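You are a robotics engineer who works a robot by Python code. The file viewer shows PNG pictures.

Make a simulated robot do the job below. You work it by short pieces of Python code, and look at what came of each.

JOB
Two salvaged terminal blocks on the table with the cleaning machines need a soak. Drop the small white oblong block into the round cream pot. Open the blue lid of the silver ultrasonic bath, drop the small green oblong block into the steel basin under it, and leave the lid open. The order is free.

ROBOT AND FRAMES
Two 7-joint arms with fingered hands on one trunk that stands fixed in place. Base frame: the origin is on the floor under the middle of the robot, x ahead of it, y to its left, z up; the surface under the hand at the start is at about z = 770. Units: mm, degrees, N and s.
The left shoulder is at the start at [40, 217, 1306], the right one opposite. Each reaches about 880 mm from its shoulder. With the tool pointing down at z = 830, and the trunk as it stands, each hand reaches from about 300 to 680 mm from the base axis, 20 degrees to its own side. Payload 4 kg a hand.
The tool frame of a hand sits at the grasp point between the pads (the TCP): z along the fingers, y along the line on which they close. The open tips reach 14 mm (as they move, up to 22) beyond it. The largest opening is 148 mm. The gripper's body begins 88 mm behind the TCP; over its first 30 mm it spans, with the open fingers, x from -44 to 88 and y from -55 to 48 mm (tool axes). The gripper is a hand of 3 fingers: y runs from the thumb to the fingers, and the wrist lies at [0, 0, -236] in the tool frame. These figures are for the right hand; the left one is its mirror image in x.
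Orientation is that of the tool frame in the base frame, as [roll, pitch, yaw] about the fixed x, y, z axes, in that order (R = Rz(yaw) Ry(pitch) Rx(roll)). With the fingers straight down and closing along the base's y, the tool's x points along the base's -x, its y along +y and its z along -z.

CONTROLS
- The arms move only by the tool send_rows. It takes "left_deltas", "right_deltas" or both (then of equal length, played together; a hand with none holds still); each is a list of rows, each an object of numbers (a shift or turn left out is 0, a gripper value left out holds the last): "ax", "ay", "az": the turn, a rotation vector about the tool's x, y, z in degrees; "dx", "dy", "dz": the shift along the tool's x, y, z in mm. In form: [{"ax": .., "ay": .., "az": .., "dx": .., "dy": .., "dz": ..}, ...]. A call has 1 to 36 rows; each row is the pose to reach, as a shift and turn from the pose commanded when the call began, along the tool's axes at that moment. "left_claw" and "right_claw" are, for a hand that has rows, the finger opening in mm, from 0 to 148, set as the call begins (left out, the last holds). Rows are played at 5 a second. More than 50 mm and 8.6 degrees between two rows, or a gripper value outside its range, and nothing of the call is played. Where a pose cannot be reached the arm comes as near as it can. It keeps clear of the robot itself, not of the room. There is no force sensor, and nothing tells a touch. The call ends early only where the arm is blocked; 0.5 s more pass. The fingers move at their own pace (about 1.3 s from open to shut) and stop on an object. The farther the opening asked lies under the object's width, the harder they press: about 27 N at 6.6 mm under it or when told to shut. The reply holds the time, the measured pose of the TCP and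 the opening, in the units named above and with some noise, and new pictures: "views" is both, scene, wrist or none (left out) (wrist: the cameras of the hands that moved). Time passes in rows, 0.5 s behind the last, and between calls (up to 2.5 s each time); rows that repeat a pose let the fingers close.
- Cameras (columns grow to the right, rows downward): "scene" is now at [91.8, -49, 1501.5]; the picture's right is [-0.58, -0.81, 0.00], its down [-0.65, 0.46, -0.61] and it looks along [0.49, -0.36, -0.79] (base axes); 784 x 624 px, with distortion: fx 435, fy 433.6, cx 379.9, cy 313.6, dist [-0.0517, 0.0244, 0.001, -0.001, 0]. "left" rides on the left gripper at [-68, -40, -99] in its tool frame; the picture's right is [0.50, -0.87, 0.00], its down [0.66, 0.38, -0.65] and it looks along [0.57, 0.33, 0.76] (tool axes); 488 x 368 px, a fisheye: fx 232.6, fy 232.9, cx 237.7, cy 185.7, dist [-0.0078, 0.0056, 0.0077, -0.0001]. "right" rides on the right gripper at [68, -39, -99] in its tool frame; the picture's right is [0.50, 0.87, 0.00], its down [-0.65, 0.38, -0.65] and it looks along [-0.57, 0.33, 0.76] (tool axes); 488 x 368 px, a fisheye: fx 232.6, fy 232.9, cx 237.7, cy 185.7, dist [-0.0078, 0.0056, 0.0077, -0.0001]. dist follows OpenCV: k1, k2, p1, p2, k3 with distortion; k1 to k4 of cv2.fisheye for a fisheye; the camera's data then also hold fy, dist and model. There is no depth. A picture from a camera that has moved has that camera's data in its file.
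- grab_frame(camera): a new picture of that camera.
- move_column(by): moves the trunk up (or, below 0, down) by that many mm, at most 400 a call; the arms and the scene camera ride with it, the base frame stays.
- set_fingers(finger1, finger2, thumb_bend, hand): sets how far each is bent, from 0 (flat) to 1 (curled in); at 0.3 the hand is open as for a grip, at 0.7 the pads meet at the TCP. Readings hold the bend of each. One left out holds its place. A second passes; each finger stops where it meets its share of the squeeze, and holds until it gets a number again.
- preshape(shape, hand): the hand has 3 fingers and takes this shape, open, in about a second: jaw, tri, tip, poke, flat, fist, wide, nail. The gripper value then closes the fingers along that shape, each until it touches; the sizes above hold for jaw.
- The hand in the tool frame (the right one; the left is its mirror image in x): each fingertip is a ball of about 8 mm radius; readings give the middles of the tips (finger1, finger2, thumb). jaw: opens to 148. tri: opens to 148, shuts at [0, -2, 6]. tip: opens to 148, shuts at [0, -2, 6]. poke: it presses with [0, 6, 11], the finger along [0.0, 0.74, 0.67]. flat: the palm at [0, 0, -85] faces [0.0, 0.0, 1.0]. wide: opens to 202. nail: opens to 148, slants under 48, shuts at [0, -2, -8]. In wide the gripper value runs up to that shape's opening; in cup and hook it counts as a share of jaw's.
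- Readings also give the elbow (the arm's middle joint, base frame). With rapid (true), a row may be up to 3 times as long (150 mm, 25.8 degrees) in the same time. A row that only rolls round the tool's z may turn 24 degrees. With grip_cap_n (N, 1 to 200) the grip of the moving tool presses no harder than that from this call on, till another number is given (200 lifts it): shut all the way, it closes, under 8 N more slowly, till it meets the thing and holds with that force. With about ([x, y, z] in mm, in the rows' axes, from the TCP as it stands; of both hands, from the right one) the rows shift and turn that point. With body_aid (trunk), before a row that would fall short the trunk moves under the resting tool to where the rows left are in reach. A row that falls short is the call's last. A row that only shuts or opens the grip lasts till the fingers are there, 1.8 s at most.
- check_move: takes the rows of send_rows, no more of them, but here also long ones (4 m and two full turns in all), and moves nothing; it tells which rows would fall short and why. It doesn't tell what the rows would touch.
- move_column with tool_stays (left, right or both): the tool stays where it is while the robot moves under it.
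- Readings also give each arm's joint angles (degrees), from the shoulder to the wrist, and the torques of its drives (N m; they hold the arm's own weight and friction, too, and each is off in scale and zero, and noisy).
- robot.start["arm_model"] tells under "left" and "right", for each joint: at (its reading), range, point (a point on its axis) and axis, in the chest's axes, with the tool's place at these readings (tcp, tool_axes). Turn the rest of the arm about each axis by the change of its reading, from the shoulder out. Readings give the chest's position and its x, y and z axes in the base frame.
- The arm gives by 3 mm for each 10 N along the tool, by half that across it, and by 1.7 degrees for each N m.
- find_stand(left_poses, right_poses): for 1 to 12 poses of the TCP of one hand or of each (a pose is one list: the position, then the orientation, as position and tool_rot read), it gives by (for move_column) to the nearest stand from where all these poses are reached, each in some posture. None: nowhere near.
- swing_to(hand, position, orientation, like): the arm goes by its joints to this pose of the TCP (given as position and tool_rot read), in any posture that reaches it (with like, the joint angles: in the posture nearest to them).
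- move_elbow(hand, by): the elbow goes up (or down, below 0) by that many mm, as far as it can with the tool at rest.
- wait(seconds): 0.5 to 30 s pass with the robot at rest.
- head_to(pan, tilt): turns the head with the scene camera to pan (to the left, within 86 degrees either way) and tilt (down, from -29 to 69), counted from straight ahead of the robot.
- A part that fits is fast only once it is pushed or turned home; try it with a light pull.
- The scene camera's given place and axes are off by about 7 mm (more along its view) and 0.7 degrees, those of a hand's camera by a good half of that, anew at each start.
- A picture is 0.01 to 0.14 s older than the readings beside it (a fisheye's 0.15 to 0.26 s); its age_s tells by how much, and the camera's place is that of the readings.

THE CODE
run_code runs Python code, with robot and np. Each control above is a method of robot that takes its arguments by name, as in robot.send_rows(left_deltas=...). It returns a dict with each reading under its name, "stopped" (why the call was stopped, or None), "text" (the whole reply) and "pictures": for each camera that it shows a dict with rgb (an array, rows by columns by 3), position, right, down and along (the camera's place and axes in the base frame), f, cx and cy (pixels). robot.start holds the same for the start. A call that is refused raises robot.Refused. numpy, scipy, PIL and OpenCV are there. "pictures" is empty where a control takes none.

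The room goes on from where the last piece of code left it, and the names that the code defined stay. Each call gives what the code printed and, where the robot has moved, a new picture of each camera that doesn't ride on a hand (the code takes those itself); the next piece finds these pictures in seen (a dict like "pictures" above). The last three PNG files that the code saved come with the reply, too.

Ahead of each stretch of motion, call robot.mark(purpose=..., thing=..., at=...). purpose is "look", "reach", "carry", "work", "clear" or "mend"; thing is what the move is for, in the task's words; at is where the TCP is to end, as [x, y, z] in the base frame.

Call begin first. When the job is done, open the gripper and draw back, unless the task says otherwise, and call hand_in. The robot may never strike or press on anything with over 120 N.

Request:
begin()

```text
The code runs in /workdir/runs/start0.
t: 0.0
left_position: [444.9, -89.9, 1198.4]
left_tool_rot: [180.0, -0.2, -179.8]
left_width: 148.0
left_shape: jaw
left_bend: [0.3, 0.3, 0.3]
left_fingertips: [[-71.2, 40.4, 5.5], [71.1, 41.3, 6.6], [0.3, -82.2, 5.8]]
left_joint angles: [110.0, 0.1, -92.5, 85.2, -104.8, 108.3, -40.0]
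left_joint torques: [16.74, 1.82, 5.6, -2.31, -0.08, 0.06, 0.04]
left_elbow: [383.8, 186.8, 1429.1]
right_position: [337.4, -518.9, 1252.8]
right_tool_rot: [179.9, -0.1, 180.0]
right_width: 148.0
right_shape: jaw
right_bend: [0.3, 0.3, 0.3]
right_fingertips: [[70.7, 41.3, 6.1], [-71.1, 41.8, 5.7], [0.4, -82.5, 5.9]]
right_joint angles: [105.8, 1.5, 70.9, 101.7, 22.4, 131.5, -66.3]
right_joint torques: [16.88, -1.51, -6.65, -1.45, -0.05, 0.08, -0.11]
right_elbow: [387.8, -252.9, 1416.7]
trunk travel left (down, up): [-475.0, 31.0]
chest position: [5.6, -2.1, 1304.4]
chest axes: [[1.0, -0.0004, -0.0047], [0.0004, 1.0, 0.0016], [0.0047, -0.0016, 1.0]]
head pan, tilt: [-35.7, 52.3]
at 0 s; pictures: scene
```

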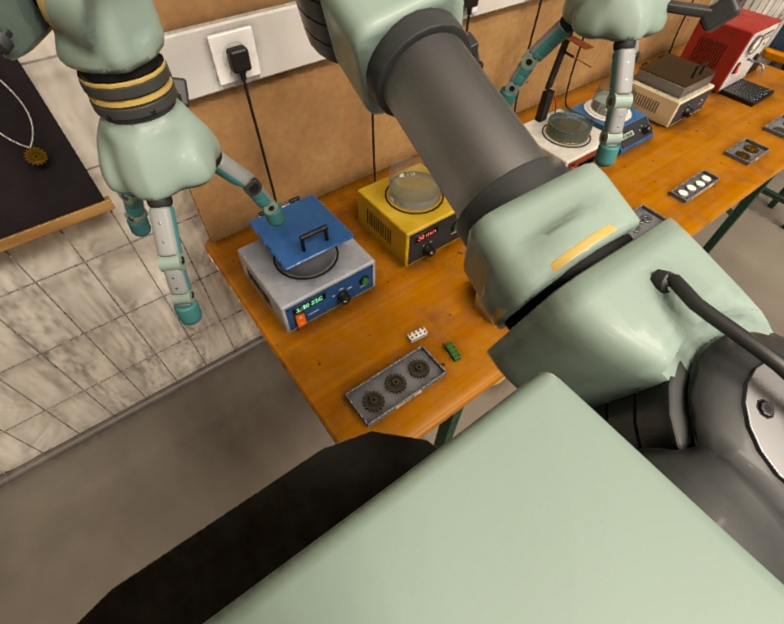

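```python
from PIL import Image
import cv2, json
def save(p,name,scale=1,crop=None):
    im=Image.fromarray(np.asarray(p['rgb']).astype(np.uint8))
    if crop: im=im.crop(crop)
    if scale!=1: im=im.resize((int(im.width*scale),int(im.height*scale)),Image.BICUBIC)
    im.save(name)
P0={}
for c in ['scene','left','right']:
    r=robot.grab_frame(camera=c)
    p=r['pictures'][c]; P0[c]=p
    print(c,{k:v for k,v in p.items() if k!='rgb'})
save(P0['left'],'l.png',2); save(P0['right'],'r.png',2); save(P0['scene'],'s.png',3,(220,130,540,450))
print(robot.start['arm_model'])
print([m for m in dir(robot) if not m.startswith('_')])
```

```text
scene {'position': array([  91.8,  -49. , 1501.5]), 'right': array([-0.5833, -0.8123,  0.0014]), 'down': array([-0.6456,  0.4625, -0.6076]), 'along': array([ 0.4929, -0.3553, -0.7942]), 'f': 435.0, 'cx': 379.9, 'cy': 313.6, 'fy': 433.6, 'dist': array([-0.0517,  0.0244,  0.001 , -0.001 ,  0.    ]), 'model': 'radial', 'age_s': 0.028}
left {'position': array([ 515.6, -128.8, 1297.6]), 'right': array([-0.498 , -0.8672,  0.0011]), 'down': array([-0.6555,  0.3773,  0.6542]), 'along': array([-0.5677,  0.325 , -0.7563]), 'f': 232.6, 'cx': 237.7, 'cy': 185.7, 'fy': 232.9, 'dist': array([-0.0078,  0.0056,  0.0077, -0.0001]), 'model': 'fisheye', 'age_s': 0.179}
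right {'position': array([ 268.6, -558.9, 1352.3]), 'right': array([-0.4978,  0.8673,  0.0021]), 'down': array([0.6572, 0.3755, 0.6536]), 'along': array([ 0.5661,  0.3267, -0.7569]), 'f': 232.6, 'cx': 237.7, 'cy': 185.7, 'fy': 232.9, 'dist': array([-0.0078,  0.0056,  0.0077, -0.0001]), 'model': 'fisheye', 'age_s': 0.182}
{'left': {'at': [110.02, 0.08, -92.49, 85.22, -104.76, 108.35, -40.02], 'range': [[-66.0, 170.0], [-23.0, 147.0], [-147.0, 147.0], [2.0, 144.0], [-164.0, 164.0], [-164.0, 164.0], [-172.0, 172.0]], 'point': [[33.9, 148.5, 0.8], [33.9, 218.6, 0.6], [136.7, 218.8, 38.6], [376.9, 189.3, 126.1], [413.4, 103.4, 135.8], [431.2, -84.7, 134.0], [431.7, -84.9, 79.0]], 'axis': [[0.0, -1.0, 0.0016], [-0.3468, 0.0015, 0.9379], [-0.9379, -0.0019, -0.3468], [0.3464, 0.0419, -0.9371], [-0.0945, 0.9955, 0.0096], [0.6578, 0.56, 0.5037], [-0.0085, 0.0037, 1.0]], 'slides': [False, False, False, False, False, False, False], 'tcp': [433.2, -85.5, -101.7], 'tool_axes': [[-1.0, -0.002, -0.0084], [-0.0019, 1.0, -0.0037], [0.0085, -0.0037, -1.0]]}, 'right': {'at': [105.77, 1.49, 70.92, 101.69, 22.4, 131.54, -66.27], 'range': [[-66.0, 170.0], [-23.0, 147.0], [-147.0, 147.0], [2.0, 144.0], [-164.0, 164.0], [-164.0, 164.0], [-172.0, 172.0]], 'point': [[33.9, -144.3, 1.2], [33.9, -214.5, 1.3], [139.2, -217.3, 31.6], [381.4, -252.2, 111.5], [381.7, -340.4, 143.4], [323.9, -514.1, 190.0], [324.4, -514.2, 135.0]], 'axis': [[0.0, -1.0, 0.0016], [0.2762, -0.0015, -0.9611], [0.9608, -0.0256, 0.2761], [0.2529, -0.3282, -0.9101], [-0.3061, -0.9195, 0.2466], [0.3522, -0.7941, -0.4954], [0.0084, -0.0023, -1.0]], 'slides': [False, False, False, False, False, False, False], 'tcp': [325.9, -514.7, -45.7], 'tool_axes': [[-1.0, 0.0006, -0.0084], [0.0007, 1.0, -0.0023], [0.0084, -0.0023, -1.0]]}}
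['Refused', 'start']
at 0 s; pictures: l.png, r.png, s.png
```

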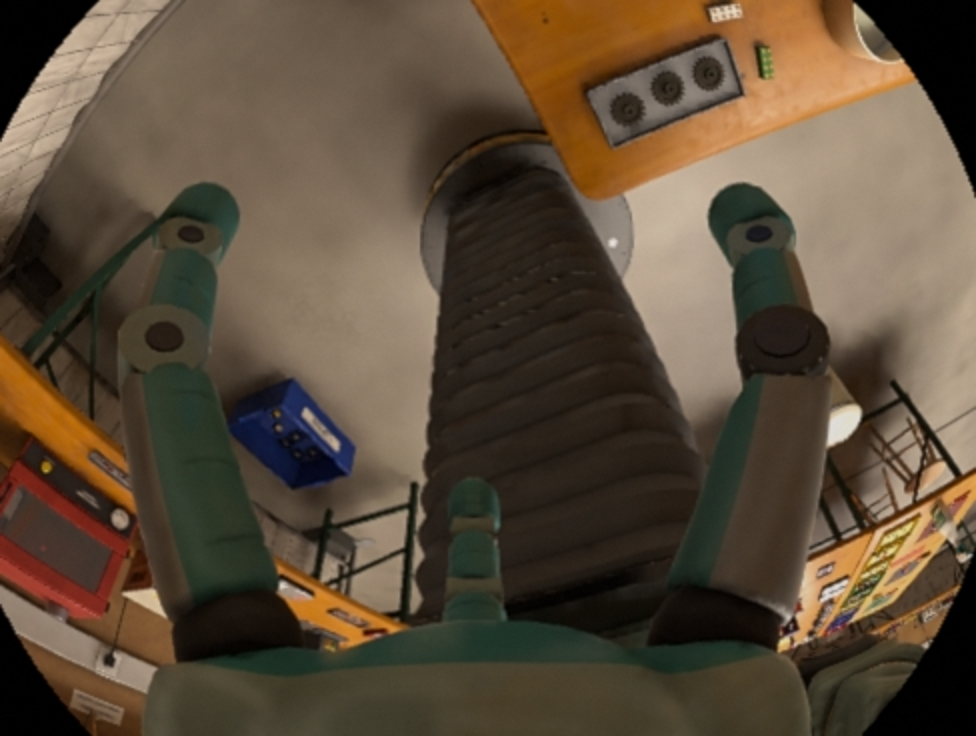

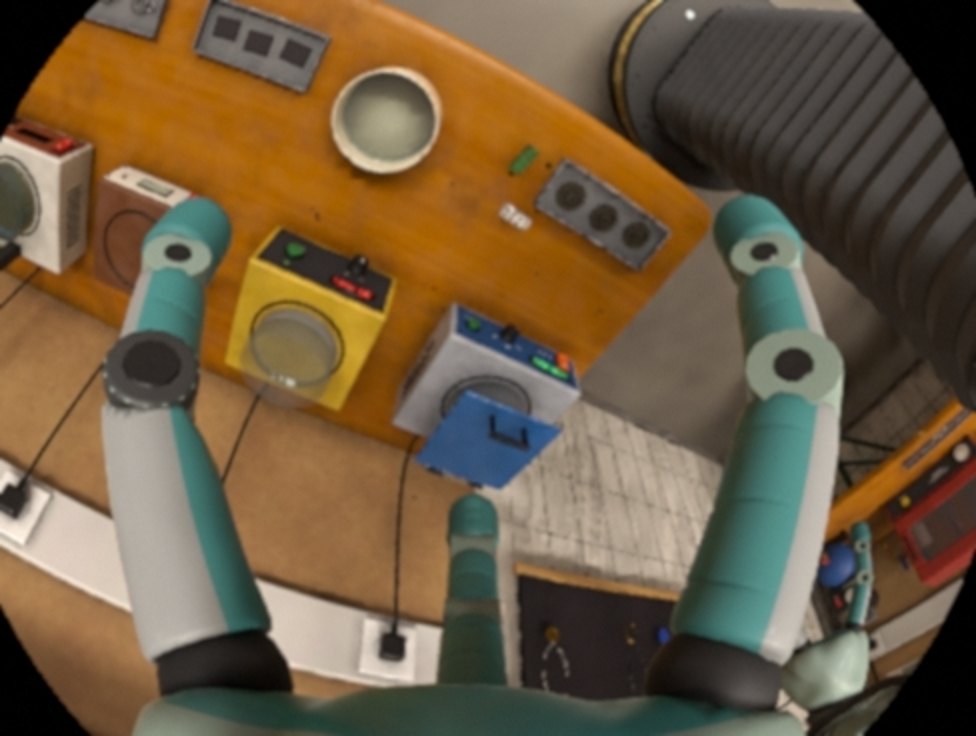

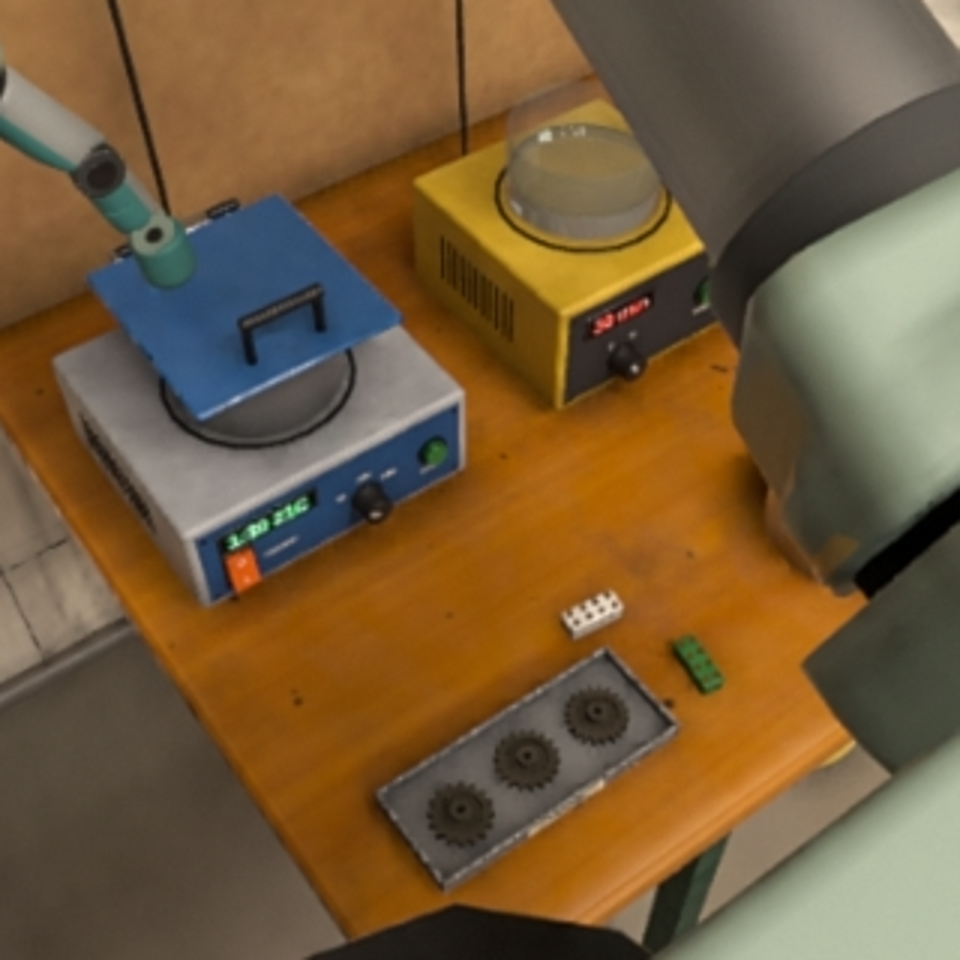

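```python
from scipy.spatial.transform import Rotation as Rot
def ray(p,u,v):
    K=np.array([[p['f'],0,p['cx']],[0,p['fy'],p['cy']],[0,0,1]])
    pt=np.array([[[u,v]]],float)
    if p['model']=='fisheye':
        n=cv2.fisheye.undistortPoints(pt,K,np.array(p['dist'],float))[0,0]
    else:
        n=cv2.undistortPoints(pt,K,np.array(p['dist'],float))[0,0]
    d=n[0]*np.array(p['right'])+n[1]*np.array(p['down'])+np.array(p['along'])
    return np.array(p['position'],float),d/np.linalg.norm(d)
def onz(p,u,v,z):
    o,d=ray(p,u,v); return o+d*(z-o[2])/d[2]
def tri(*obs):
    A=np.zeros((3,3));b=np.zeros(3);rs=[]
    for p,u,v in obs:
        o,d=ray(p,u,v);M=np.eye(3)-np.outer(d,d);A+=M;b+=M@o;rs.append((o,M))
    x=np.linalg.solve(A,b)
    return x.round(1),[round(float(np.linalg.norm(M@(x-o))),1) for o,M in rs]
def proj(p,X):
    X=np.atleast_2d(np.array(X,float))-np.array(p['position'])
    C=np.stack([X@np.array(p['right']),X@np.array(p['down']),X@np.array(p['along'])],1)
    K=np.array([[p['f'],0,p['cx']],[0,p['fy'],p['cy']],[0,0,1]])
    if p['model']=='fisheye':
        th=np.arctan2(np.hypot(C[:,0],C[:,1]),C[:,2]);k=p['dist']
        td=th*(1+k[0]*th**2+k[1]*th**4+k[2]*th**6+k[3]*th**8);r=np.hypot(C[:,0],C[:,1])+1e-9
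        return np.stack([p['f']*td*C[:,0]/r+p['cx'],p['fy']*td*C[:,1]/r+p['cy']],1)
    return cv2.projectPoints(C,np.zeros(3),np.zeros(3),K,np.array(p['dist'],float))[0][:,0]
from PIL import ImageDraw
def zoom(p,name,crop,s,step=10,pts=None):
    im=Image.fromarray(np.asarray(p['rgb']).astype(np.uint8)).crop(crop)
    im=im.resize((im.width*s,im.height*s),Image.BICUBIC);d=ImageDraw.Draw(im)
    for x in range((crop[0]//step+1)*step,crop[2],step):
        X=(x-crop[0]+.5)*s; d.line([X,0,X,8],fill='yellow'); d.text((X-8,9),str(x),fill='yellow')
        for y in range((crop[1]//step+1)*step,crop[3],step):
            Y=(y-crop[1]+.5)*s; d.ellipse([X-1,Y-1,X+1,Y+1],fill='cyan')
    for y in range((crop[1]//step+1)*step,crop[3],step):
        Y=(y-crop[1]+.5)*s; d.line([0,Y,8,Y],fill='yellow'); d.text((10,Y-5),str(y),fill='yellow')
    if pts is not None:
        for u,v in proj(p,pts):
            X=(u-crop[0]+.5)*s;Y=(v-crop[1]+.5)*s
            d.ellipse([X-3,Y-3,X+3,Y+3],outline='red')
    im.save(name)
def avg(c,n=6):
    ps=[robot.grab_frame(camera=c)['pictures'][c] for i in range(n)]
    p=dict(ps[-1]); p['rgb']=np.mean([np.asarray(q['rgb'],float) for q in ps],0).round().astype(np.uint8)
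    for k in ['position','right','down','along']: p[k]=np.mean([q[k] for q in ps],0)
    return p
for c in P0: P0[c]=avg(c)
zoom(P0['right'],'a.png',(185,140,305,260),8)
zoom(P0['scene'],'b.png',(230,185,385,340),7)
zoom(P0['right'],'c.png',(155,20,345,145),6)
```

```text
at 0 s; pictures: a.png, b.png, c.png
```

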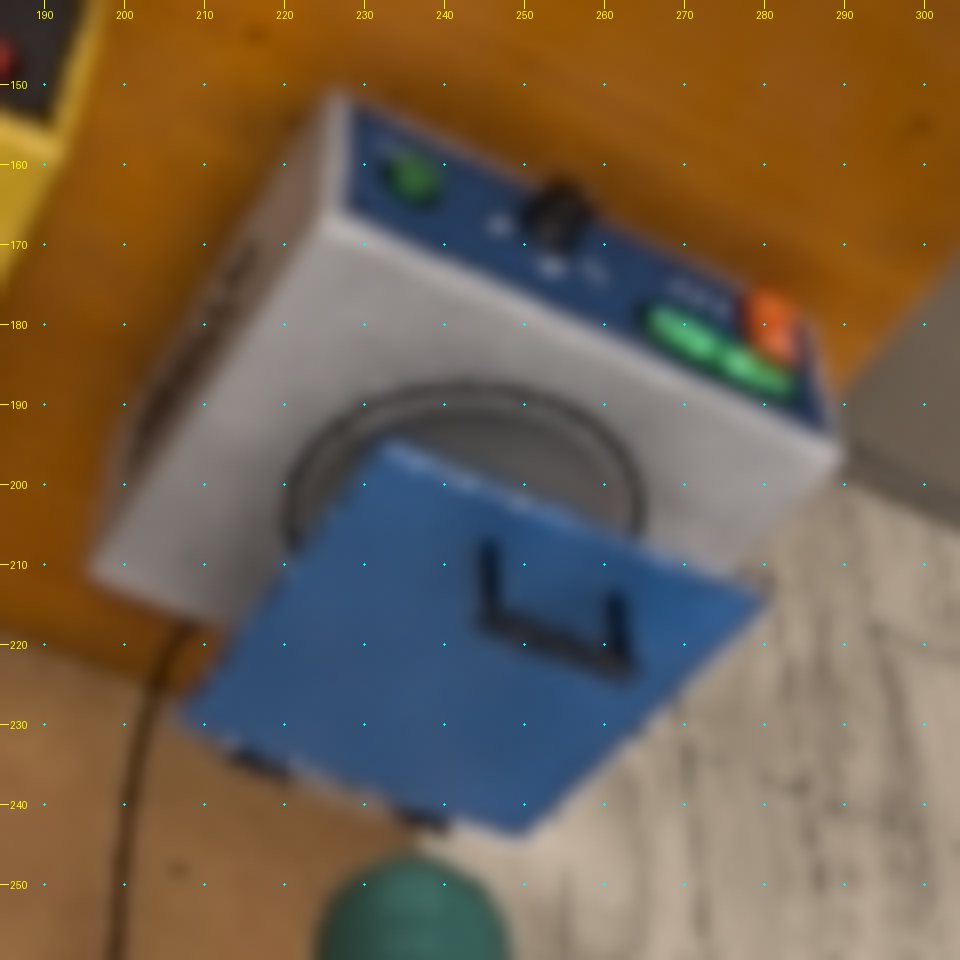

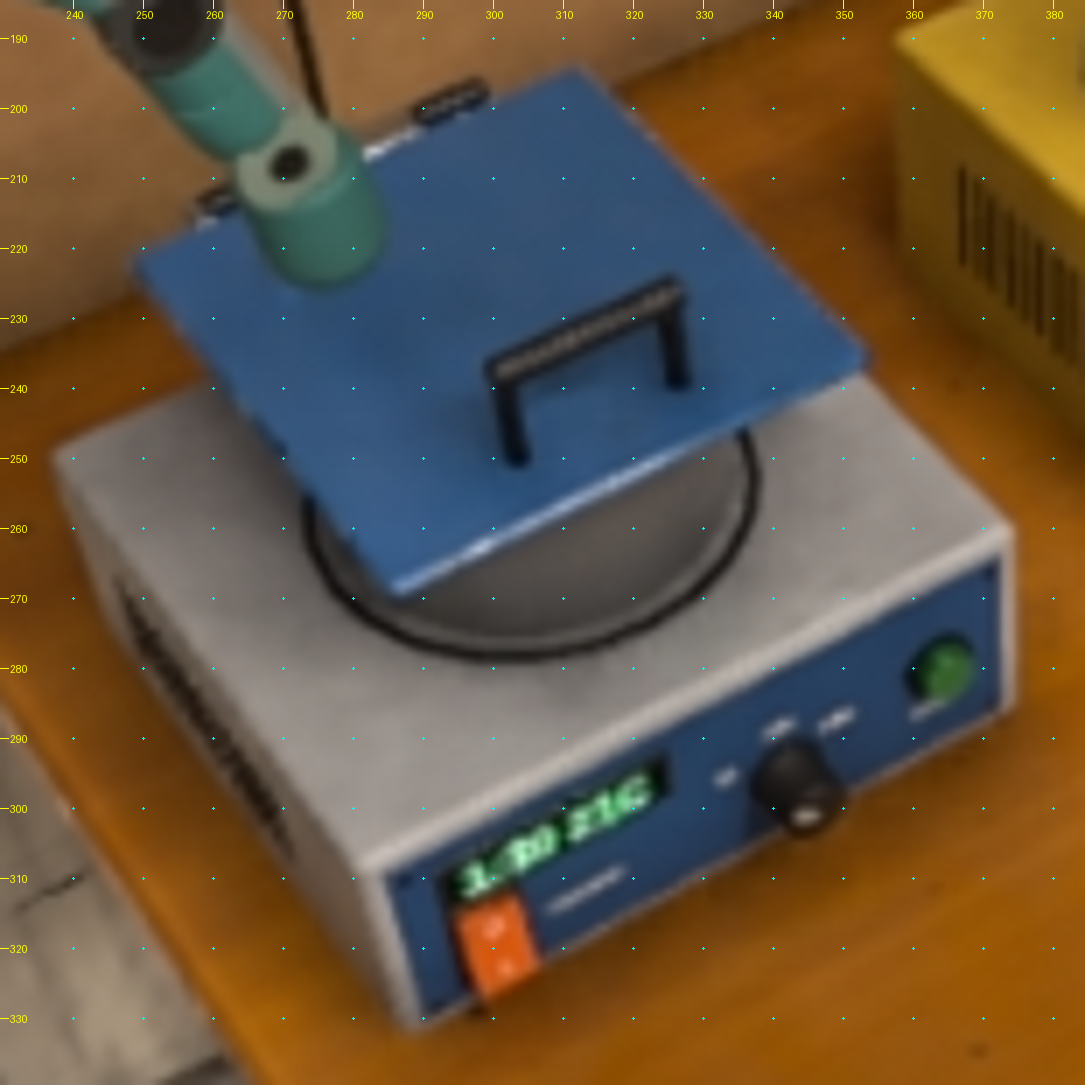

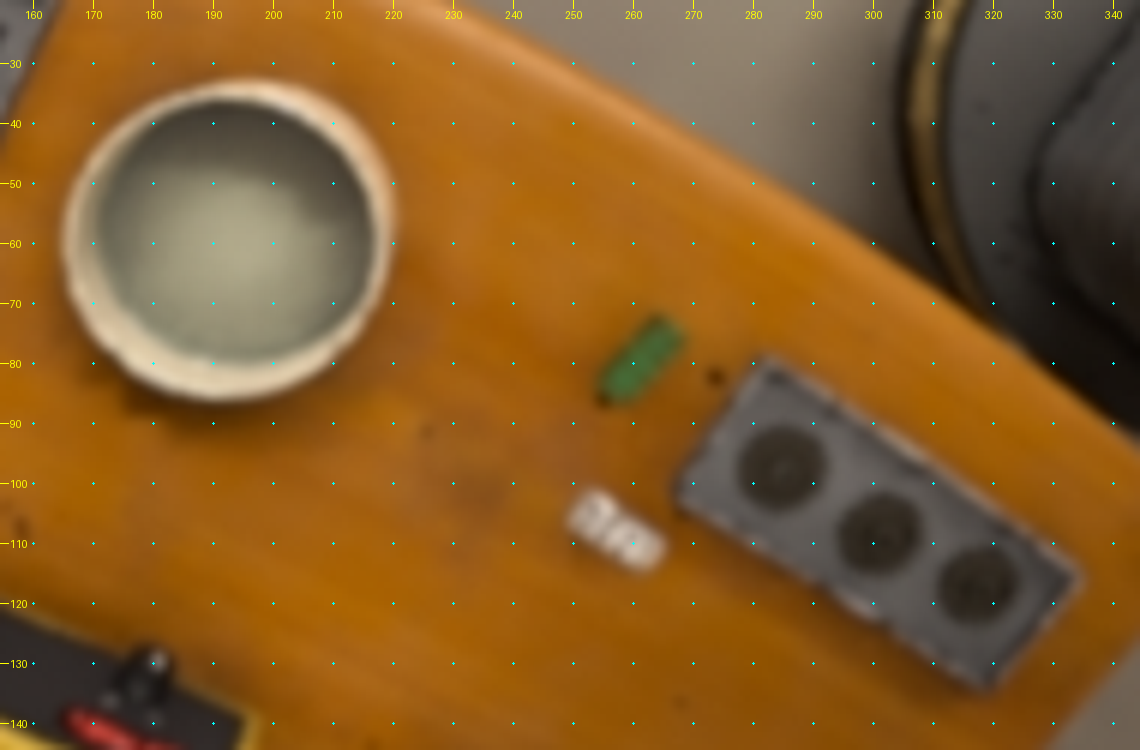

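```python
S,Rr,L=P0['scene'],P0['right'],P0['left']
pairs={'lid FL':((286,269),(280.5,214.5)),'lid FR':((353.5,235.5),(232.5,194.5)),'lid BR':((311.5,194),(206.5,229)),'lid BL':((248,222),(249.5,244.5)),
'handle L top':((301,237.5),(262.5,223)),'handle R top':((325.5,226),(245.5,216.5)),'handle L foot':((303.5,250),(261.3,214)),'handle R foot':((326.5,239),(245.5,207.5)),
'body FL top':((281.5,308),(289.5,196.5)),'body FR top':((374,260),(225.5,167)),'body FR bot':((374,285.5),(226.5,151)),'body FL bot':((288.5,332),(285.5,178.5)),
'hinge R':((294,199),(217,235)),'green btn':((364.5,280.5),(236,161.5))}
for k,(a,b) in pairs.items(): print(k,tri((S,*a),(Rr,*b)))
zoom(S,'a.png',(340,310,480,430),8)
zoom(L,'b.png',(285,0,465,110),7)
```

```text
lid FL (array([ 617.6, -224.5,  934.7]), [3.9, 3.9])
lid FR (array([ 621.8, -372. ,  931.1]), [5.3, 5.3])
lid BR (array([ 781.4, -371.1,  930.4]), [4.9, 4.9])
lid BL (array([ 777.3, -224. ,  934.1]), [2.4, 2.4])
handle L top (array([ 639.5, -272.4,  967.9]), [3.8, 3.8])
handle R top (array([ 640. , -323.8,  967.7]), [4.2, 4.2])
handle L foot (array([ 640.1, -273. ,  936.2]), [3.9, 3.9])
handle R foot (array([ 640.2, -322.8,  936. ]), [4.3, 4.3])
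body FL top (array([ 599.5, -192.5,  864.2]), [4.3, 4.3])
body FR top (array([ 601.8, -405.3,  861.7]), [5.3, 5.3])
body FR bot (array([ 602.5, -405.2,  782.1]), [5.4, 5.4])
body FL bot (array([ 598.6, -193.2,  784.2]), [6.2, 6.2])
hinge R (array([ 788. , -332.9,  932. ]), [3.7, 3.7])
green btn (array([ 596.2, -376.8,  822.9]), [5.2, 5.2])
at 0 s; pictures: a.png, b.png
```

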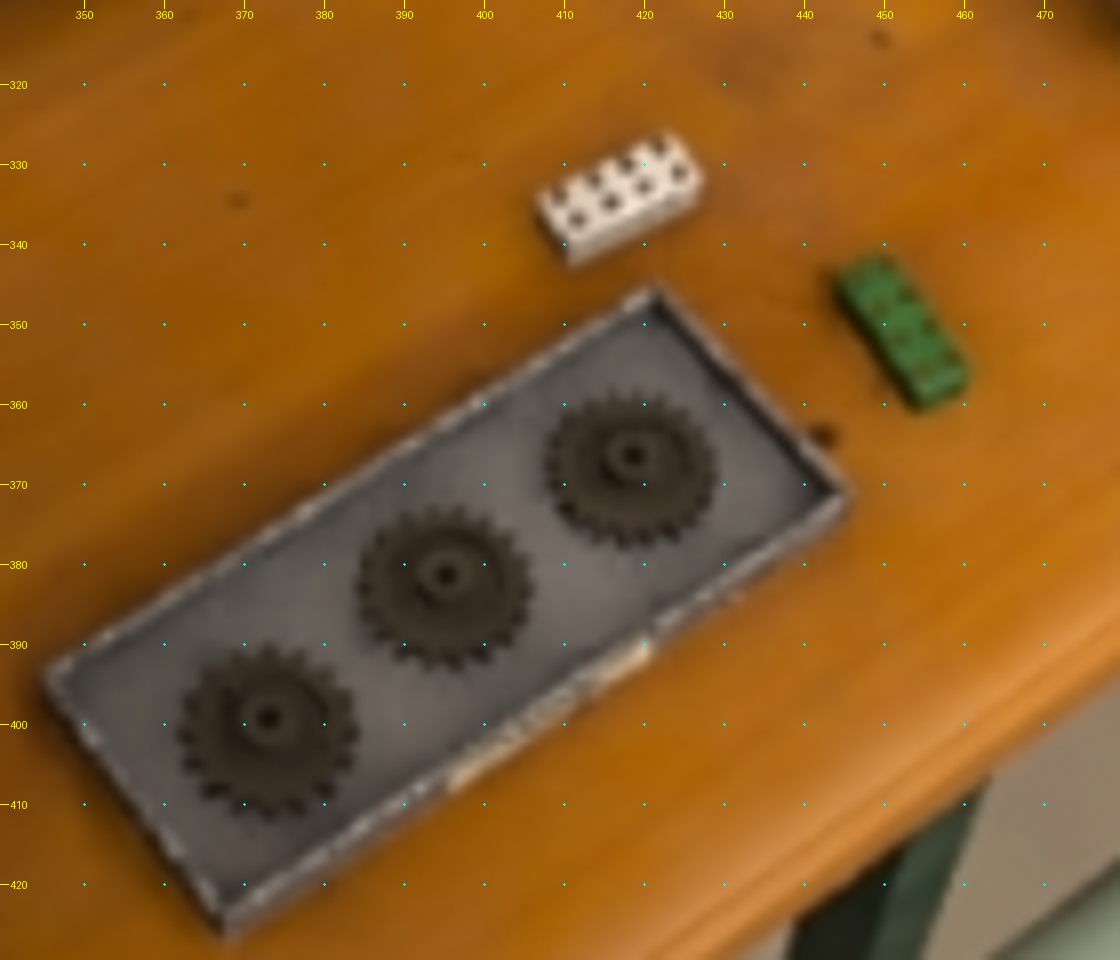

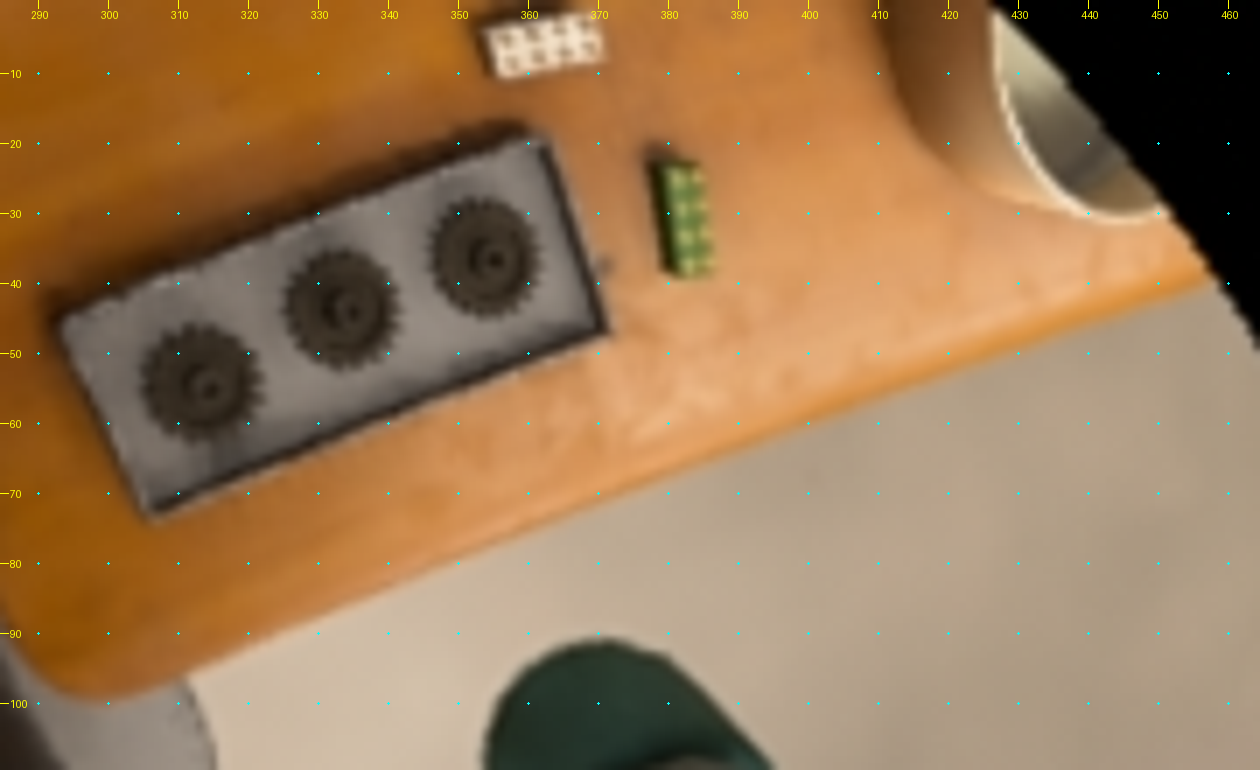

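```python
from scipy.optimize import least_squares
obs={k:{'S':a,'R':b} for k,(a,b) in pairs.items()}
obs.update({
'g1':{'S':(418.6,366.4),'R':(285,97.3),'L':(355,36.5)},
'g2':{'S':(395.3,381.3),'R':(301.5,108.5),'L':(334.3,44)},
'g3':{'S':(373,399.2),'R':(318,117.3),'L':(314.2,55)},
'spot':{'S':(442.3,364),'R':(273.7,82.3),'L':(370.6,37.5)},
'tBR':{'S':(421.3,345.3),'R':(266.8,101.5),'L':(362.5,19)},
'tFR':{'S':(445.5,370.8),'R':(282,78.5),'L':(372,47.5)},
'tBL':{'S':(345,394.3),'R':(319.7,134.5),'L':(292.8,44.5)},
'tFL':{'S':(367.7,425),'R':(335,115.5),'L':(305.7,74)},
'white':{'S':(417,332.8),'R':(257.5,108),'L':(362.5,6)},
'green':{'S':(452.5,350.3),'R':(261.5,79.3),'L':(382.7,30.8)},
'spot2':{'S':(449.4,314.3),'R':(225.7,91.5)},
'spot3':{'S':(369.2,334.5),'R':(268,136.5)},
})
cams0={'S':S,'R':Rr,'L':L}
def adj(p,x):
    q=dict(p);Rm=Rot.from_rotvec(np.radians(x[3:6])).as_matrix()
    q['position']=np.array(p['position'])+x[:3]
    for k in ['right','down','along']: q[k]=Rm@np.array(p[k])
    return q
names=list(obs)
X0=np.array([tri(*[(cams0[c],*uv) for c,uv in obs[n].items()])[0] for n in names])
def res(x,zt=None):
    cs={c:adj(cams0[c],x[6*i:6*i+6]) for i,c in enumerate('SRL')}
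    X=x[18:].reshape(-1,3);r=[]
    for n,Xn in zip(names,X):
        for c,uv in obs[n].items(): r+=list((proj(cs[c],Xn)[0]-uv)/0.5)
    for i,s in enumerate([1,.55,.55]):
        r+=list(x[6*i:6*i+3]/(5*s))+list(x[6*i+3:6*i+6]/(.5*s))
    g=lambda n:X[names.index(n)]
    r+=[(g('spot')[2]-g('spot2')[2])/1,(g('spot')[2]-g('spot3')[2])/1]
    for a,b in [('lid FL','lid FR'),('lid BL','lid BR'),('lid FL','lid BL'),('body FL top','body FR top'),('tBR','tFL'),('tFR','tBL'),('tBR','tBL'),('g1','g3')]: r.append((g(a)[2]-g(b)[2])/1.5)
    if zt: r.append((g('spot')[2]-zt)/3)
    return np.array(r)
for zt in [None,770]:
    sol=least_squares(res,np.r_[np.zeros(18),X0.ravel()],args=(zt,))
    print(sol.cost,sol.x[:18].reshape(3,6).round(2))
    for n,X in zip(names,sol.x[18:].reshape(-1,3)): print(n,X.round(1))
```

```text
15.107417033340493 [[-7.23  0.64  4.13  0.25  0.34 -0.49]
 [ 1.77  1.46 -3.25 -0.12  0.03 -0.2 ]
 [ 0.42 -1.65  2.   -0.23 -0.01  0.26]]
lid FL [ 615.1 -227.8  930.4]
lid FR [ 615.8 -375.3  930. ]
lid BR [ 773.3 -375.2  930.2]
lid BL [ 773.2 -228.4  930.4]
handle L top [ 635.5 -276.2  965.1]
handle R top [ 634.7 -327.7  965.8]
handle L foot [ 636.1 -276.6  933.1]
handle R foot [ 635.2 -326.4  933.7]
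body FL top [ 597.4 -194.9  859. ]
body FR top [ 596.2 -408.3  859.2]
body FR bot [ 597.3 -408.   778.4]
body FL bot [ 597.5 -195.   777.8]
hinge R [ 780.9 -337.2  930.7]
green btn [ 591.3 -379.7  819.5]
g1 [ 378.3 -356.7  780.8]
g2 [ 379.3 -301.1  780.7]
g3 [ 373.7 -246.   781.2]
spot [ 360.2 -401.5  770.2]
tBR [ 412.  -390.6  781.8]
tFR [ 340.  -391.5  781.5]
tBL [ 413.  -210.   781.7]
tFL [ 339.6 -209.3  781.9]
white [ 440.  -402.   782.6]
green [ 368.5 -434.3  779.4]
spot2 [ 443.4 -493.8  770.3]
spot3 [ 501.2 -327.   770.1]
15.107732047524244 [[-7.27  0.66  4.14  0.25  0.34 -0.49]
 [ 1.76  1.44 -3.26 -0.13  0.03 -0.2 ]
 [ 0.43 -1.64  1.98 -0.23 -0.01  0.27]]
lid FL [ 615.1 -227.8  930.3]
lid FR [ 615.9 -375.3  929.9]
lid BR [ 773.4 -375.2  930.1]
lid BL [ 773.3 -228.3  930.3]
handle L top [ 635.5 -276.2  965. ]
handle R top [ 634.8 -327.7  965.7]
handle L foot [ 636.2 -276.6  933. ]
handle R foot [ 635.2 -326.4  933.6]
body FL top [ 597.5 -194.9  858.9]
body FR top [ 596.3 -408.3  859.1]
body FR bot [ 597.4 -408.   778.3]
body FL bot [ 597.5 -195.   777.6]
hinge R [ 781.  -337.2  930.6]
green btn [ 591.3 -379.7  819.4]
g1 [ 378.3 -356.7  780.7]
g2 [ 379.3 -301.1  780.5]
g3 [ 373.7 -246.   781.1]
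spot [ 360.2 -401.5  770. ]
tBR [ 412.  -390.6  781.7]
tFR [ 340.  -391.5  781.4]
tBL [ 413.  -210.   781.5]
tFL [ 339.6 -209.3  781.8]
white [ 440.  -402.   782.5]
green [ 368.5 -434.3  779.2]
spot2 [ 443.4 -493.9  770.1]
spot3 [ 501.2 -327.   770. ]
at 0 s; pictures: none, as the robot has not moved
```

```python
cs={c:adj(cams0[c],sol.x[6*i:6*i+6]) for i,c in enumerate('SRL')}
Sa,Ra,La=cs['S'],cs['R'],cs['L']
zoom(S,'a.png',(398,318,470,370),15,5)
# pot rim
rimR=[(193,35.2),(205,37.5),(214,45),(218,58),(214.5,73),(205,82.5),(192,85.7),(178,82),(169,73),(165.8,60),(169,48),(178,38.5)]
rimL=[(426.6,4),(427,12),(429.5,20),(434,26.5),(440,30),(446,30.8),(450,29.8)]
def f(x):
    r=[]
    for p,pts in [(Ra,rimR),(La,rimL)]:
        for uv in pts: r.append(np.linalg.norm(onz(p,*uv,x[2])[:2]-x[:2])-x[3])
    return r
s=least_squares(f,[380,-580,850,55]);print(s.x.round(1),np.round(s.fun,1))
ring=[(273.5,258),(276,267),(285,274.5),(303,278.3),(320,275),(332,267),(337.3,254),(335.5,246)]
ringR=[(220.5,205),(222,197),(230,189.7),(243,187.3),(256,191),(263,198),(264.5,205)]
def f(x):
    r=[]
    for p,pts in [(Sa,ring),(Ra,ringR)]:
        for uv in pts: r.append(np.linalg.norm(onz(p,*uv,x[2])[:2]-x[:2])-x[3])
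    return r
s=least_squares(f,[690,-300,860,60]);print(s.x.round(1),np.round(s.fun,1))
print(onz(Sa,237,249.5,859),onz(Ra,195.5,211.5,859))
zoom(Rr,'b.png',(150,190,290,340),7)
zoom(S,'c.png',(150,0,480,290),3,20)
```

```text
[ 395.6 -601.6  830.4   59.3] [-1.   0.8  1.  -1.1 -0.8  0.4  0.3  0.5  0.3 -0.5 -0.2  0.4 -1.6  0.2
  1.3  1.2 -0.5 -0.7  0.1]
[ 691.2 -301.9  860.5   65.9] [ 0.   0.4 -0.2 -0.3  0.7  1.2 -0.1 -0.1 -0.5 -0.3  0.9 -0.2 -1.6 -1.1
  1.2]
[ 791.83879814 -193.53489389  859.        ] [ 794.4700494  -410.71255169  859.        ]
at 0 s; pictures: a.png, b.png, c.png
```

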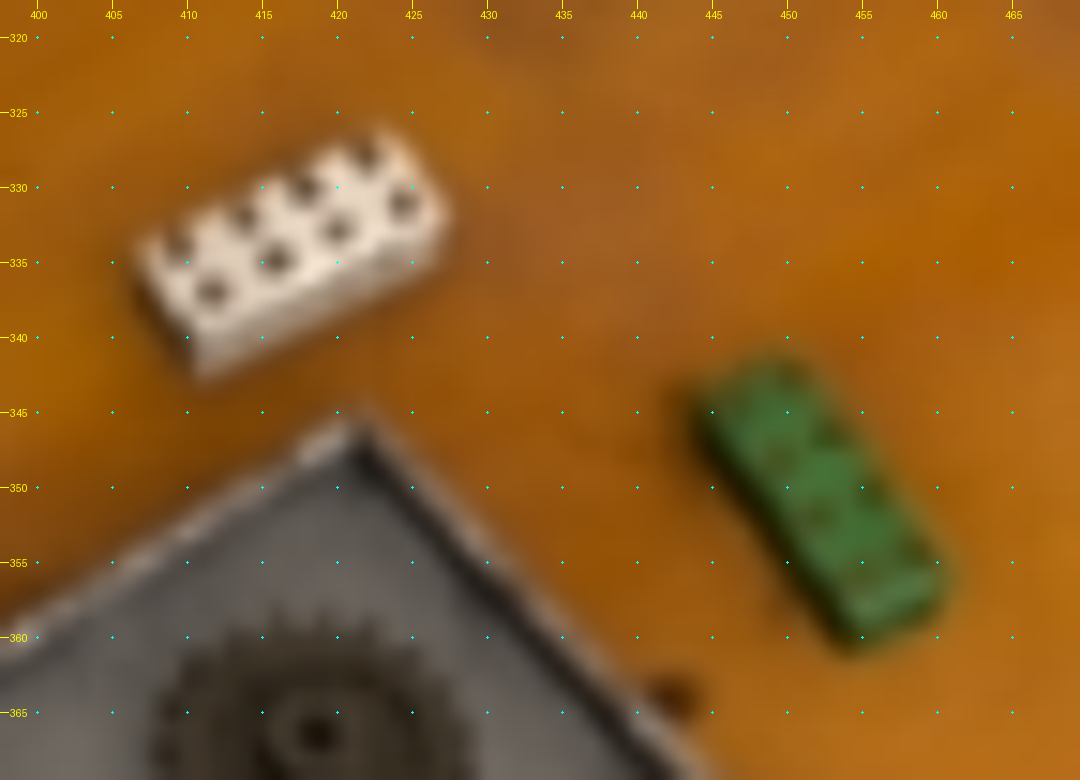

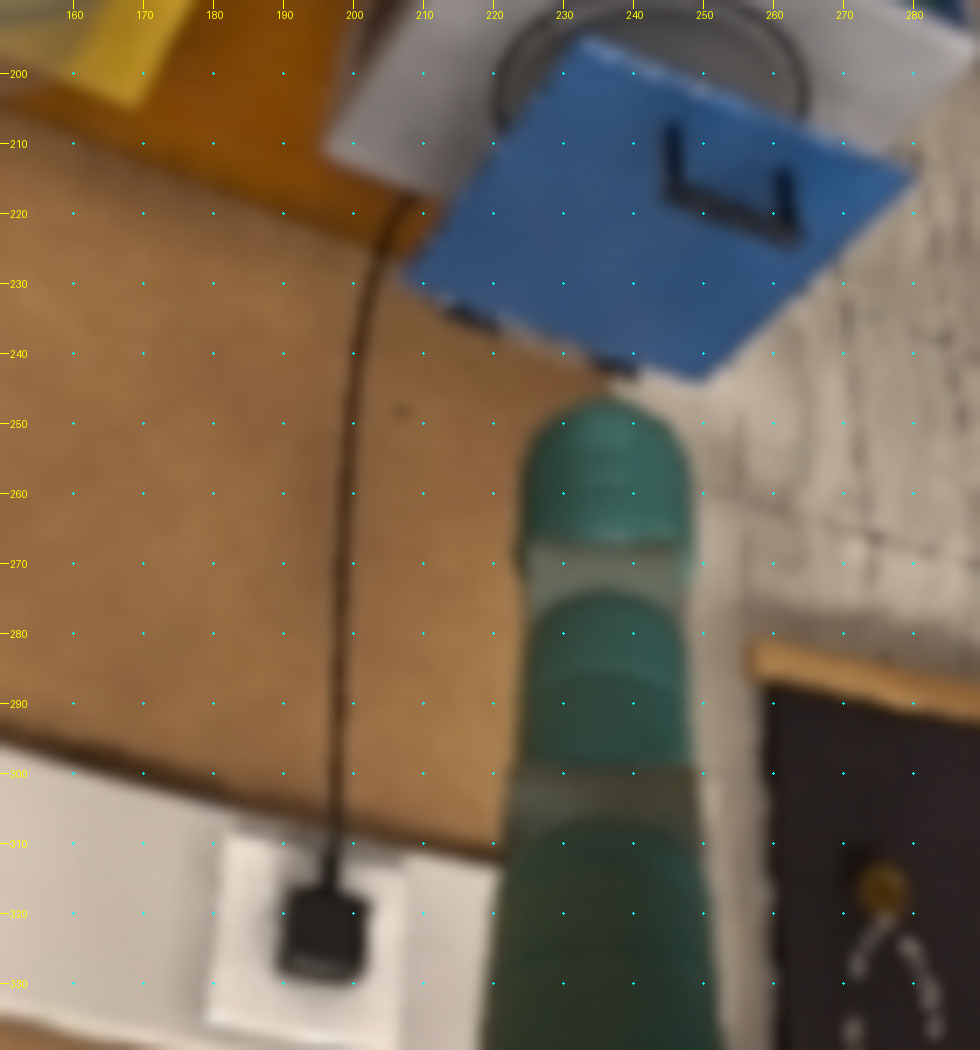

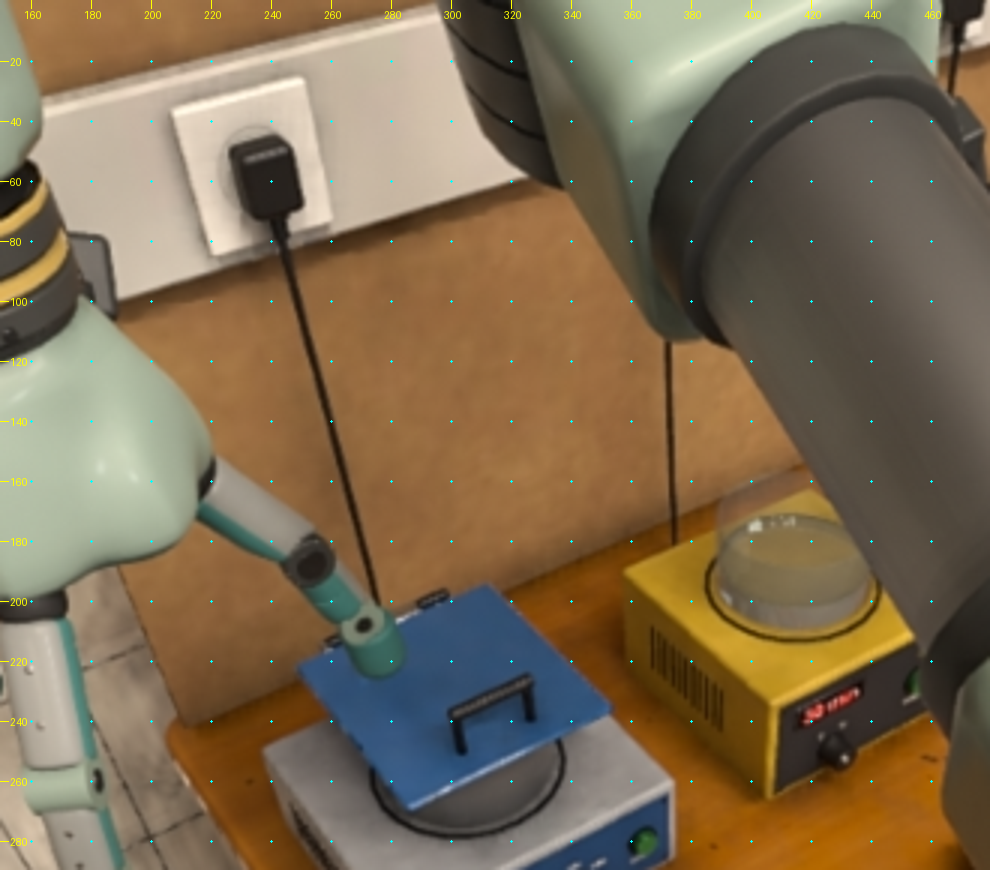

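```python
print('white holes');
wh=[(409.4,334),(413.7,332),(417.9,330),(421.9,327.9),(411.6,337),(415.9,334.9),(420.1,332.9),(424.3,331)]
W=np.array([onz(Sa,*u,783) for u in wh]);print(W.round(1),W.mean(0))
print([onz(Sa,*u,783).round(1) for u in [(406.3,333.7),(423.3,325.7),(427.7,331.7),(410.5,339.7)]],[onz(Sa,*u,770).round(1) for u in [(410.8,343),(426.8,335)]])
print('green',[onz(Sa,*u,781).round(1) for u in [(444,344),(450,340.5),(461.3,355.5),(455,359.2)]],[onz(Sa,*u,770).round(1) for u in [(443,346.5),(454.3,361.5),(460.5,358.5)]])
print('green L',[onz(La,*u,781).round(1) for u in [(379.3,23),(384.3,22.5),(386.3,38.5),(381,39.3)]])
print('socket',tri((Sa,207,37),(Ra,205.5,338)),tri((Sa,250.5,25.5),(Ra,179,334.5)),tri((Sa,260,74),(Ra,181.5,308.7)),tri((Sa,220.5,84.5),(Ra,207.5,312)),'plug',tri((Sa,238,55),(Ra,195.5,327)))
print('wall base',onz(Sa,212,242,770),onz(Sa,340,189,770),onz(Ra,160,208,770))
print('yellow',onz(Sa,406,266,770),onz(Sa,358,218,770), tri((Sa,406,234),(Ra,191.5,158.5)))
```

```text
white holes
[[ 447.  -388.   783. ]
 [ 445.7 -398.   783. ]
 [ 444.5 -408.   783. ]
 [ 443.7 -417.8  783. ]
 [ 438.7 -387.   783. ]
 [ 437.5 -397.1  783. ]
 [ 436.3 -407.1  783. ]
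 [ 434.9 -416.9  783. ]] [ 441.04517273 -402.48318899  783.        ]
[array([ 451.2, -383.4,  783. ]), array([ 446.3, -423.7,  783. ]), array([ 429.6, -421.3,  783. ]), array([ 434.9, -381.2,  783. ])] [array([ 434.6, -382.6,  770. ]), array([ 430.5, -421.3,  770. ])]
green [array([ 388.6, -429.4,  781. ]), array([ 387.8, -444.6,  781. ]), array([ 348.4, -439. ,  781. ]), array([ 349.4, -423.5,  781. ])] [array([ 389.8, -429.6,  770. ]), array([ 350.3, -424.5,  770. ]), array([ 348.2, -439. ,  770. ])]
green L [array([ 389.8, -430.9,  781. ]), array([ 387.2, -445.1,  781. ]), array([ 348.4, -437.8,  781. ]), array([ 350.8, -422.3,  781. ])]
socket (array([ 921.4, -293.2, 1208. ]), [1.0, 1.0]) (array([ 917. , -373.5, 1211.5]), [0.2, 0.2]) (array([ 919.7, -373.7, 1128.7]), [2.4, 2.4]) (array([ 919.8, -293.1, 1125.8]), [2.5, 2.5]) plug (array([ 899.8, -332.7, 1180.6]), [3.2, 3.2])
wall base [ 949.87292567 -175.07764253  770.        ] [ 938.9272655  -539.86151181  770.        ] [ 943.17340267 -509.36446027  770.        ]
yellow [ 607.3891666  -506.54702217  770.        ] [ 811.27826641 -511.77368714  770.        ] (array([ 605.5, -499. ,  874.3]), [0.6, 0.6])
at 0 s; pictures: none, as the robot has not moved
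```

```python
from scipy.spatial.transform import Slerp
from scipy.interpolate import CubicSpline, PchipInterpolator
def RM(rpy): return Rot.from_euler('xyz',rpy,degrees=True).as_matrix()
def RPY(R): return Rot.from_matrix(R).as_euler('xyz',degrees=True)
def Rz(a): return Rot.from_euler('z',a,degrees=True).as_matrix()
def Ry(a): return Rot.from_euler('y',a,degrees=True).as_matrix()
Rdown=np.array([[-1,0,0],[0,1,0],[0,0,-1.]]).T
def Rfwd(al):
    a=np.radians(al); return np.array([[0,1,0],[np.sin(a),0,np.cos(a)],[np.cos(a),0,-np.sin(a)]]).T
st=robot.start
cmd=[np.array(st['right_position'],float),RM(st['right_tool_rot'])]
def rows_of(poses,base=None):
    p0,R0=base or cmd; out=[]
    for p,R in poses:
        d=R0.T@(np.array(p)-p0); a=Rot.from_matrix(R0.T@R).as_rotvec(degrees=True)
        out.append(dict(zip(['dx','dy','dz','ax','ay','az'],[round(float(v),3) for v in np.r_[d,a]])))
    return out
TH=np.array([0,-82,6.])
R1=Rfwd(15)
H=np.array([781,0,930.5])
def thumb_arc(th,rho=146,off=-11,y=-358.5):
    t=np.radians(th);u=np.array([-np.cos(t),0,np.sin(t)]);n=np.array([np.sin(t),0,np.cos(t)])
    q=H+rho*u+off*n;q[1]=y;return q
def tcp_for(tip,R): return np.array(tip)-R@TH
Rw=Rz(-96.7)@Rdown; Rg=Rz(8.4)@Rdown
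plan=[(tcp_for([575,-358.5,908],R1),R1),(tcp_for([635,-358.5,908],R1),R1)]+[(tcp_for(thumb_arc(t),R1),R1) for t in (30,60,95)]
plan+=[([560,-380,1080],Rfwd(50)),([441,-402,860],Rw),([441,-402,778],Rw),([441,-402,880],Rw),([396,-602,870],Rz(30)@Rw),([369,-434,860],Rg),([369,-434,778],Rg),([450,-400,980],Rg),([685,-302,960],Ry(-25)@Rdown)]
print([np.round(p[0]) for p in plan])
r=robot.check_move(right_deltas=rows_of(plan));print(r['text'])
# arm model
AM=st['arm_model']['right']
def fk(q,chest=None):
    T=np.eye(4);pts=[]
    for i in range(7):
        a=np.array(AM['axis'][i]);a=a/np.linalg.norm(a);p=np.array(AM['point'][i])
        pts.append((T@np.r_[p,1])[:3])
        M=np.eye(4);M[:3,:3]=Rot.from_rotvec(a*np.radians(q[i]-AM['at'][i])).as_matrix();M[:3,3]=p-M[:3,:3]@p;T=T@M
    c=np.array(st['chest position']) if chest is None else chest;A=np.array(st['chest axes']).T
    return c+A@(T@np.r_[AM['tcp'],1])[:3],A@T[:3,:3]@np.array(AM['tool_axes']).T,np.array([c+A@p for p in pts])
print(fk(AM['at']))
lo,hi=np.array(AM['range']).T
def ik(p,R,q0):
    def f(q):
        a,b,_=fk(q);return np.r_[a-p,4*Rot.from_matrix(R.T@b).as_rotvec(degrees=True),0.01*(q-q0)]
    s=least_squares(f,np.clip(q0,lo+1,hi-1),bounds=(lo,hi));return s.x,np.linalg.norm(s.fun[:6])
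def lerp(a,b,n):
    sl=Slerp([0,1],Rot.from_matrix([a[1],b[1]]));return [(np.array(a[0])+(np.array(b[0])-a[0])*t,sl(t).as_matrix()) for t in np.arange(1,n+1)/n]
q=np.array(AM['at']);prev=cmd
for w in plan:
    for p,R in lerp(prev,w,8): q,e=ik(p,R,q)
    prev=(np.array(w[0],float),w[1]);print(q.round(),round(e,1),fk(q)[2][3].round())
```

```text
[array([ 590., -358.,  989.]), array([ 650., -358.,  989.]), array([ 664., -358., 1075.]), array([ 714., -358., 1132.]), array([ 798., -358., 1158.]), array([ 560, -380, 1080]), array([ 441, -402,  860]), array([ 441, -402,  778]), array([ 441, -402,  880]), array([ 396, -602,  870]), array([ 369, -434,  860]), array([ 369, -434,  778]), array([ 450, -400,  980]), array([ 685, -302,  960])]
right hand would fall short: row 2 (row 2: the arm would meet the other arm; short by 55.0 mm and 1.0 degrees; another posture of the arm reaches the last pose; with body_aid the robot looks for a place from which the rows are in reach)
right fingertips at the last pose, as now bent (base frame): [[623.0, -260.0, 927.0], [751.0, -260.0, 987.0], [687.0, -383.0, 957.0]]
(array([ 331.07933, -516.85724, 1256.34475]), array([[-1.00003924e+00,  1.08919000e-03,  3.69908000e-03],
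       [ 1.01344000e-03,  1.00000340e+00, -7.03360000e-04],
       [-3.69904000e-03, -7.03290000e-04, -1.00004316e+00]]), array([[  39.44792, -146.41548, 1305.20979],
       [  39.42031, -216.61564, 1305.19747],
       [ 144.8616 , -219.50624, 1334.99808],
       [ 387.42317, -254.63096, 1413.7039 ],
       [ 387.83782, -342.88212, 1445.46137],
       [ 330.18736, -516.63356, 1492.05511],
       [ 330.42882, -516.64576, 1437.0526 ]]))
[ 84. -12. 136. 107. 145. 113.   8.] 0.0 [ 396. -161. 1244.]
[ 87.  -9. 139.  95. 150.  96.  13.] 0.0 [ 401. -179. 1263.]
[ 98. -11. 137. 102. 144.  93.  18.] 0.0 [ 401. -166. 1335.]
[105. -11. 137.  95. 143.  79.  26.] 0.0 [ 395. -170. 1379.]
[104.  -6. 138.  72. 145.  57.  38.] 0.0 [ 399. -201. 1373.]
[120.  -7. 138. 114. 110.  61.  38.] 0.0 [ 368. -195. 1466.]
[ 93.  -3. 138.  93.  76.  49.  86.] 0.0 [ 406. -217. 1302.]
[ 82.  -1. 140.  81.  81.  46.  89.] 0.0 [ 398. -230. 1230.]
[ 96.  -4. 138.  95.  75.  50.  85.] 0.0 [ 406. -214. 1319.]
[ 90.  25. 135.  71.  56.  56.  54.] 0.0 [ 361. -391. 1285.]
[ 99.   9. 147. 104.  88.  36. -41.] 0.0 [ 397. -292. 1335.]
[ 85.   8. 147.  93.  93.  40. -39.] 0.0 [ 395. -281. 1246.]
[109.  -6. 135. 101.  60.  53. -14.] 0.0 [ 392. -203. 1405.]
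[ 97. -12. 136.  68.  79.  45.  14.] 0.0 [ 401. -160. 1328.]
at 0 s; pictures: scene
```

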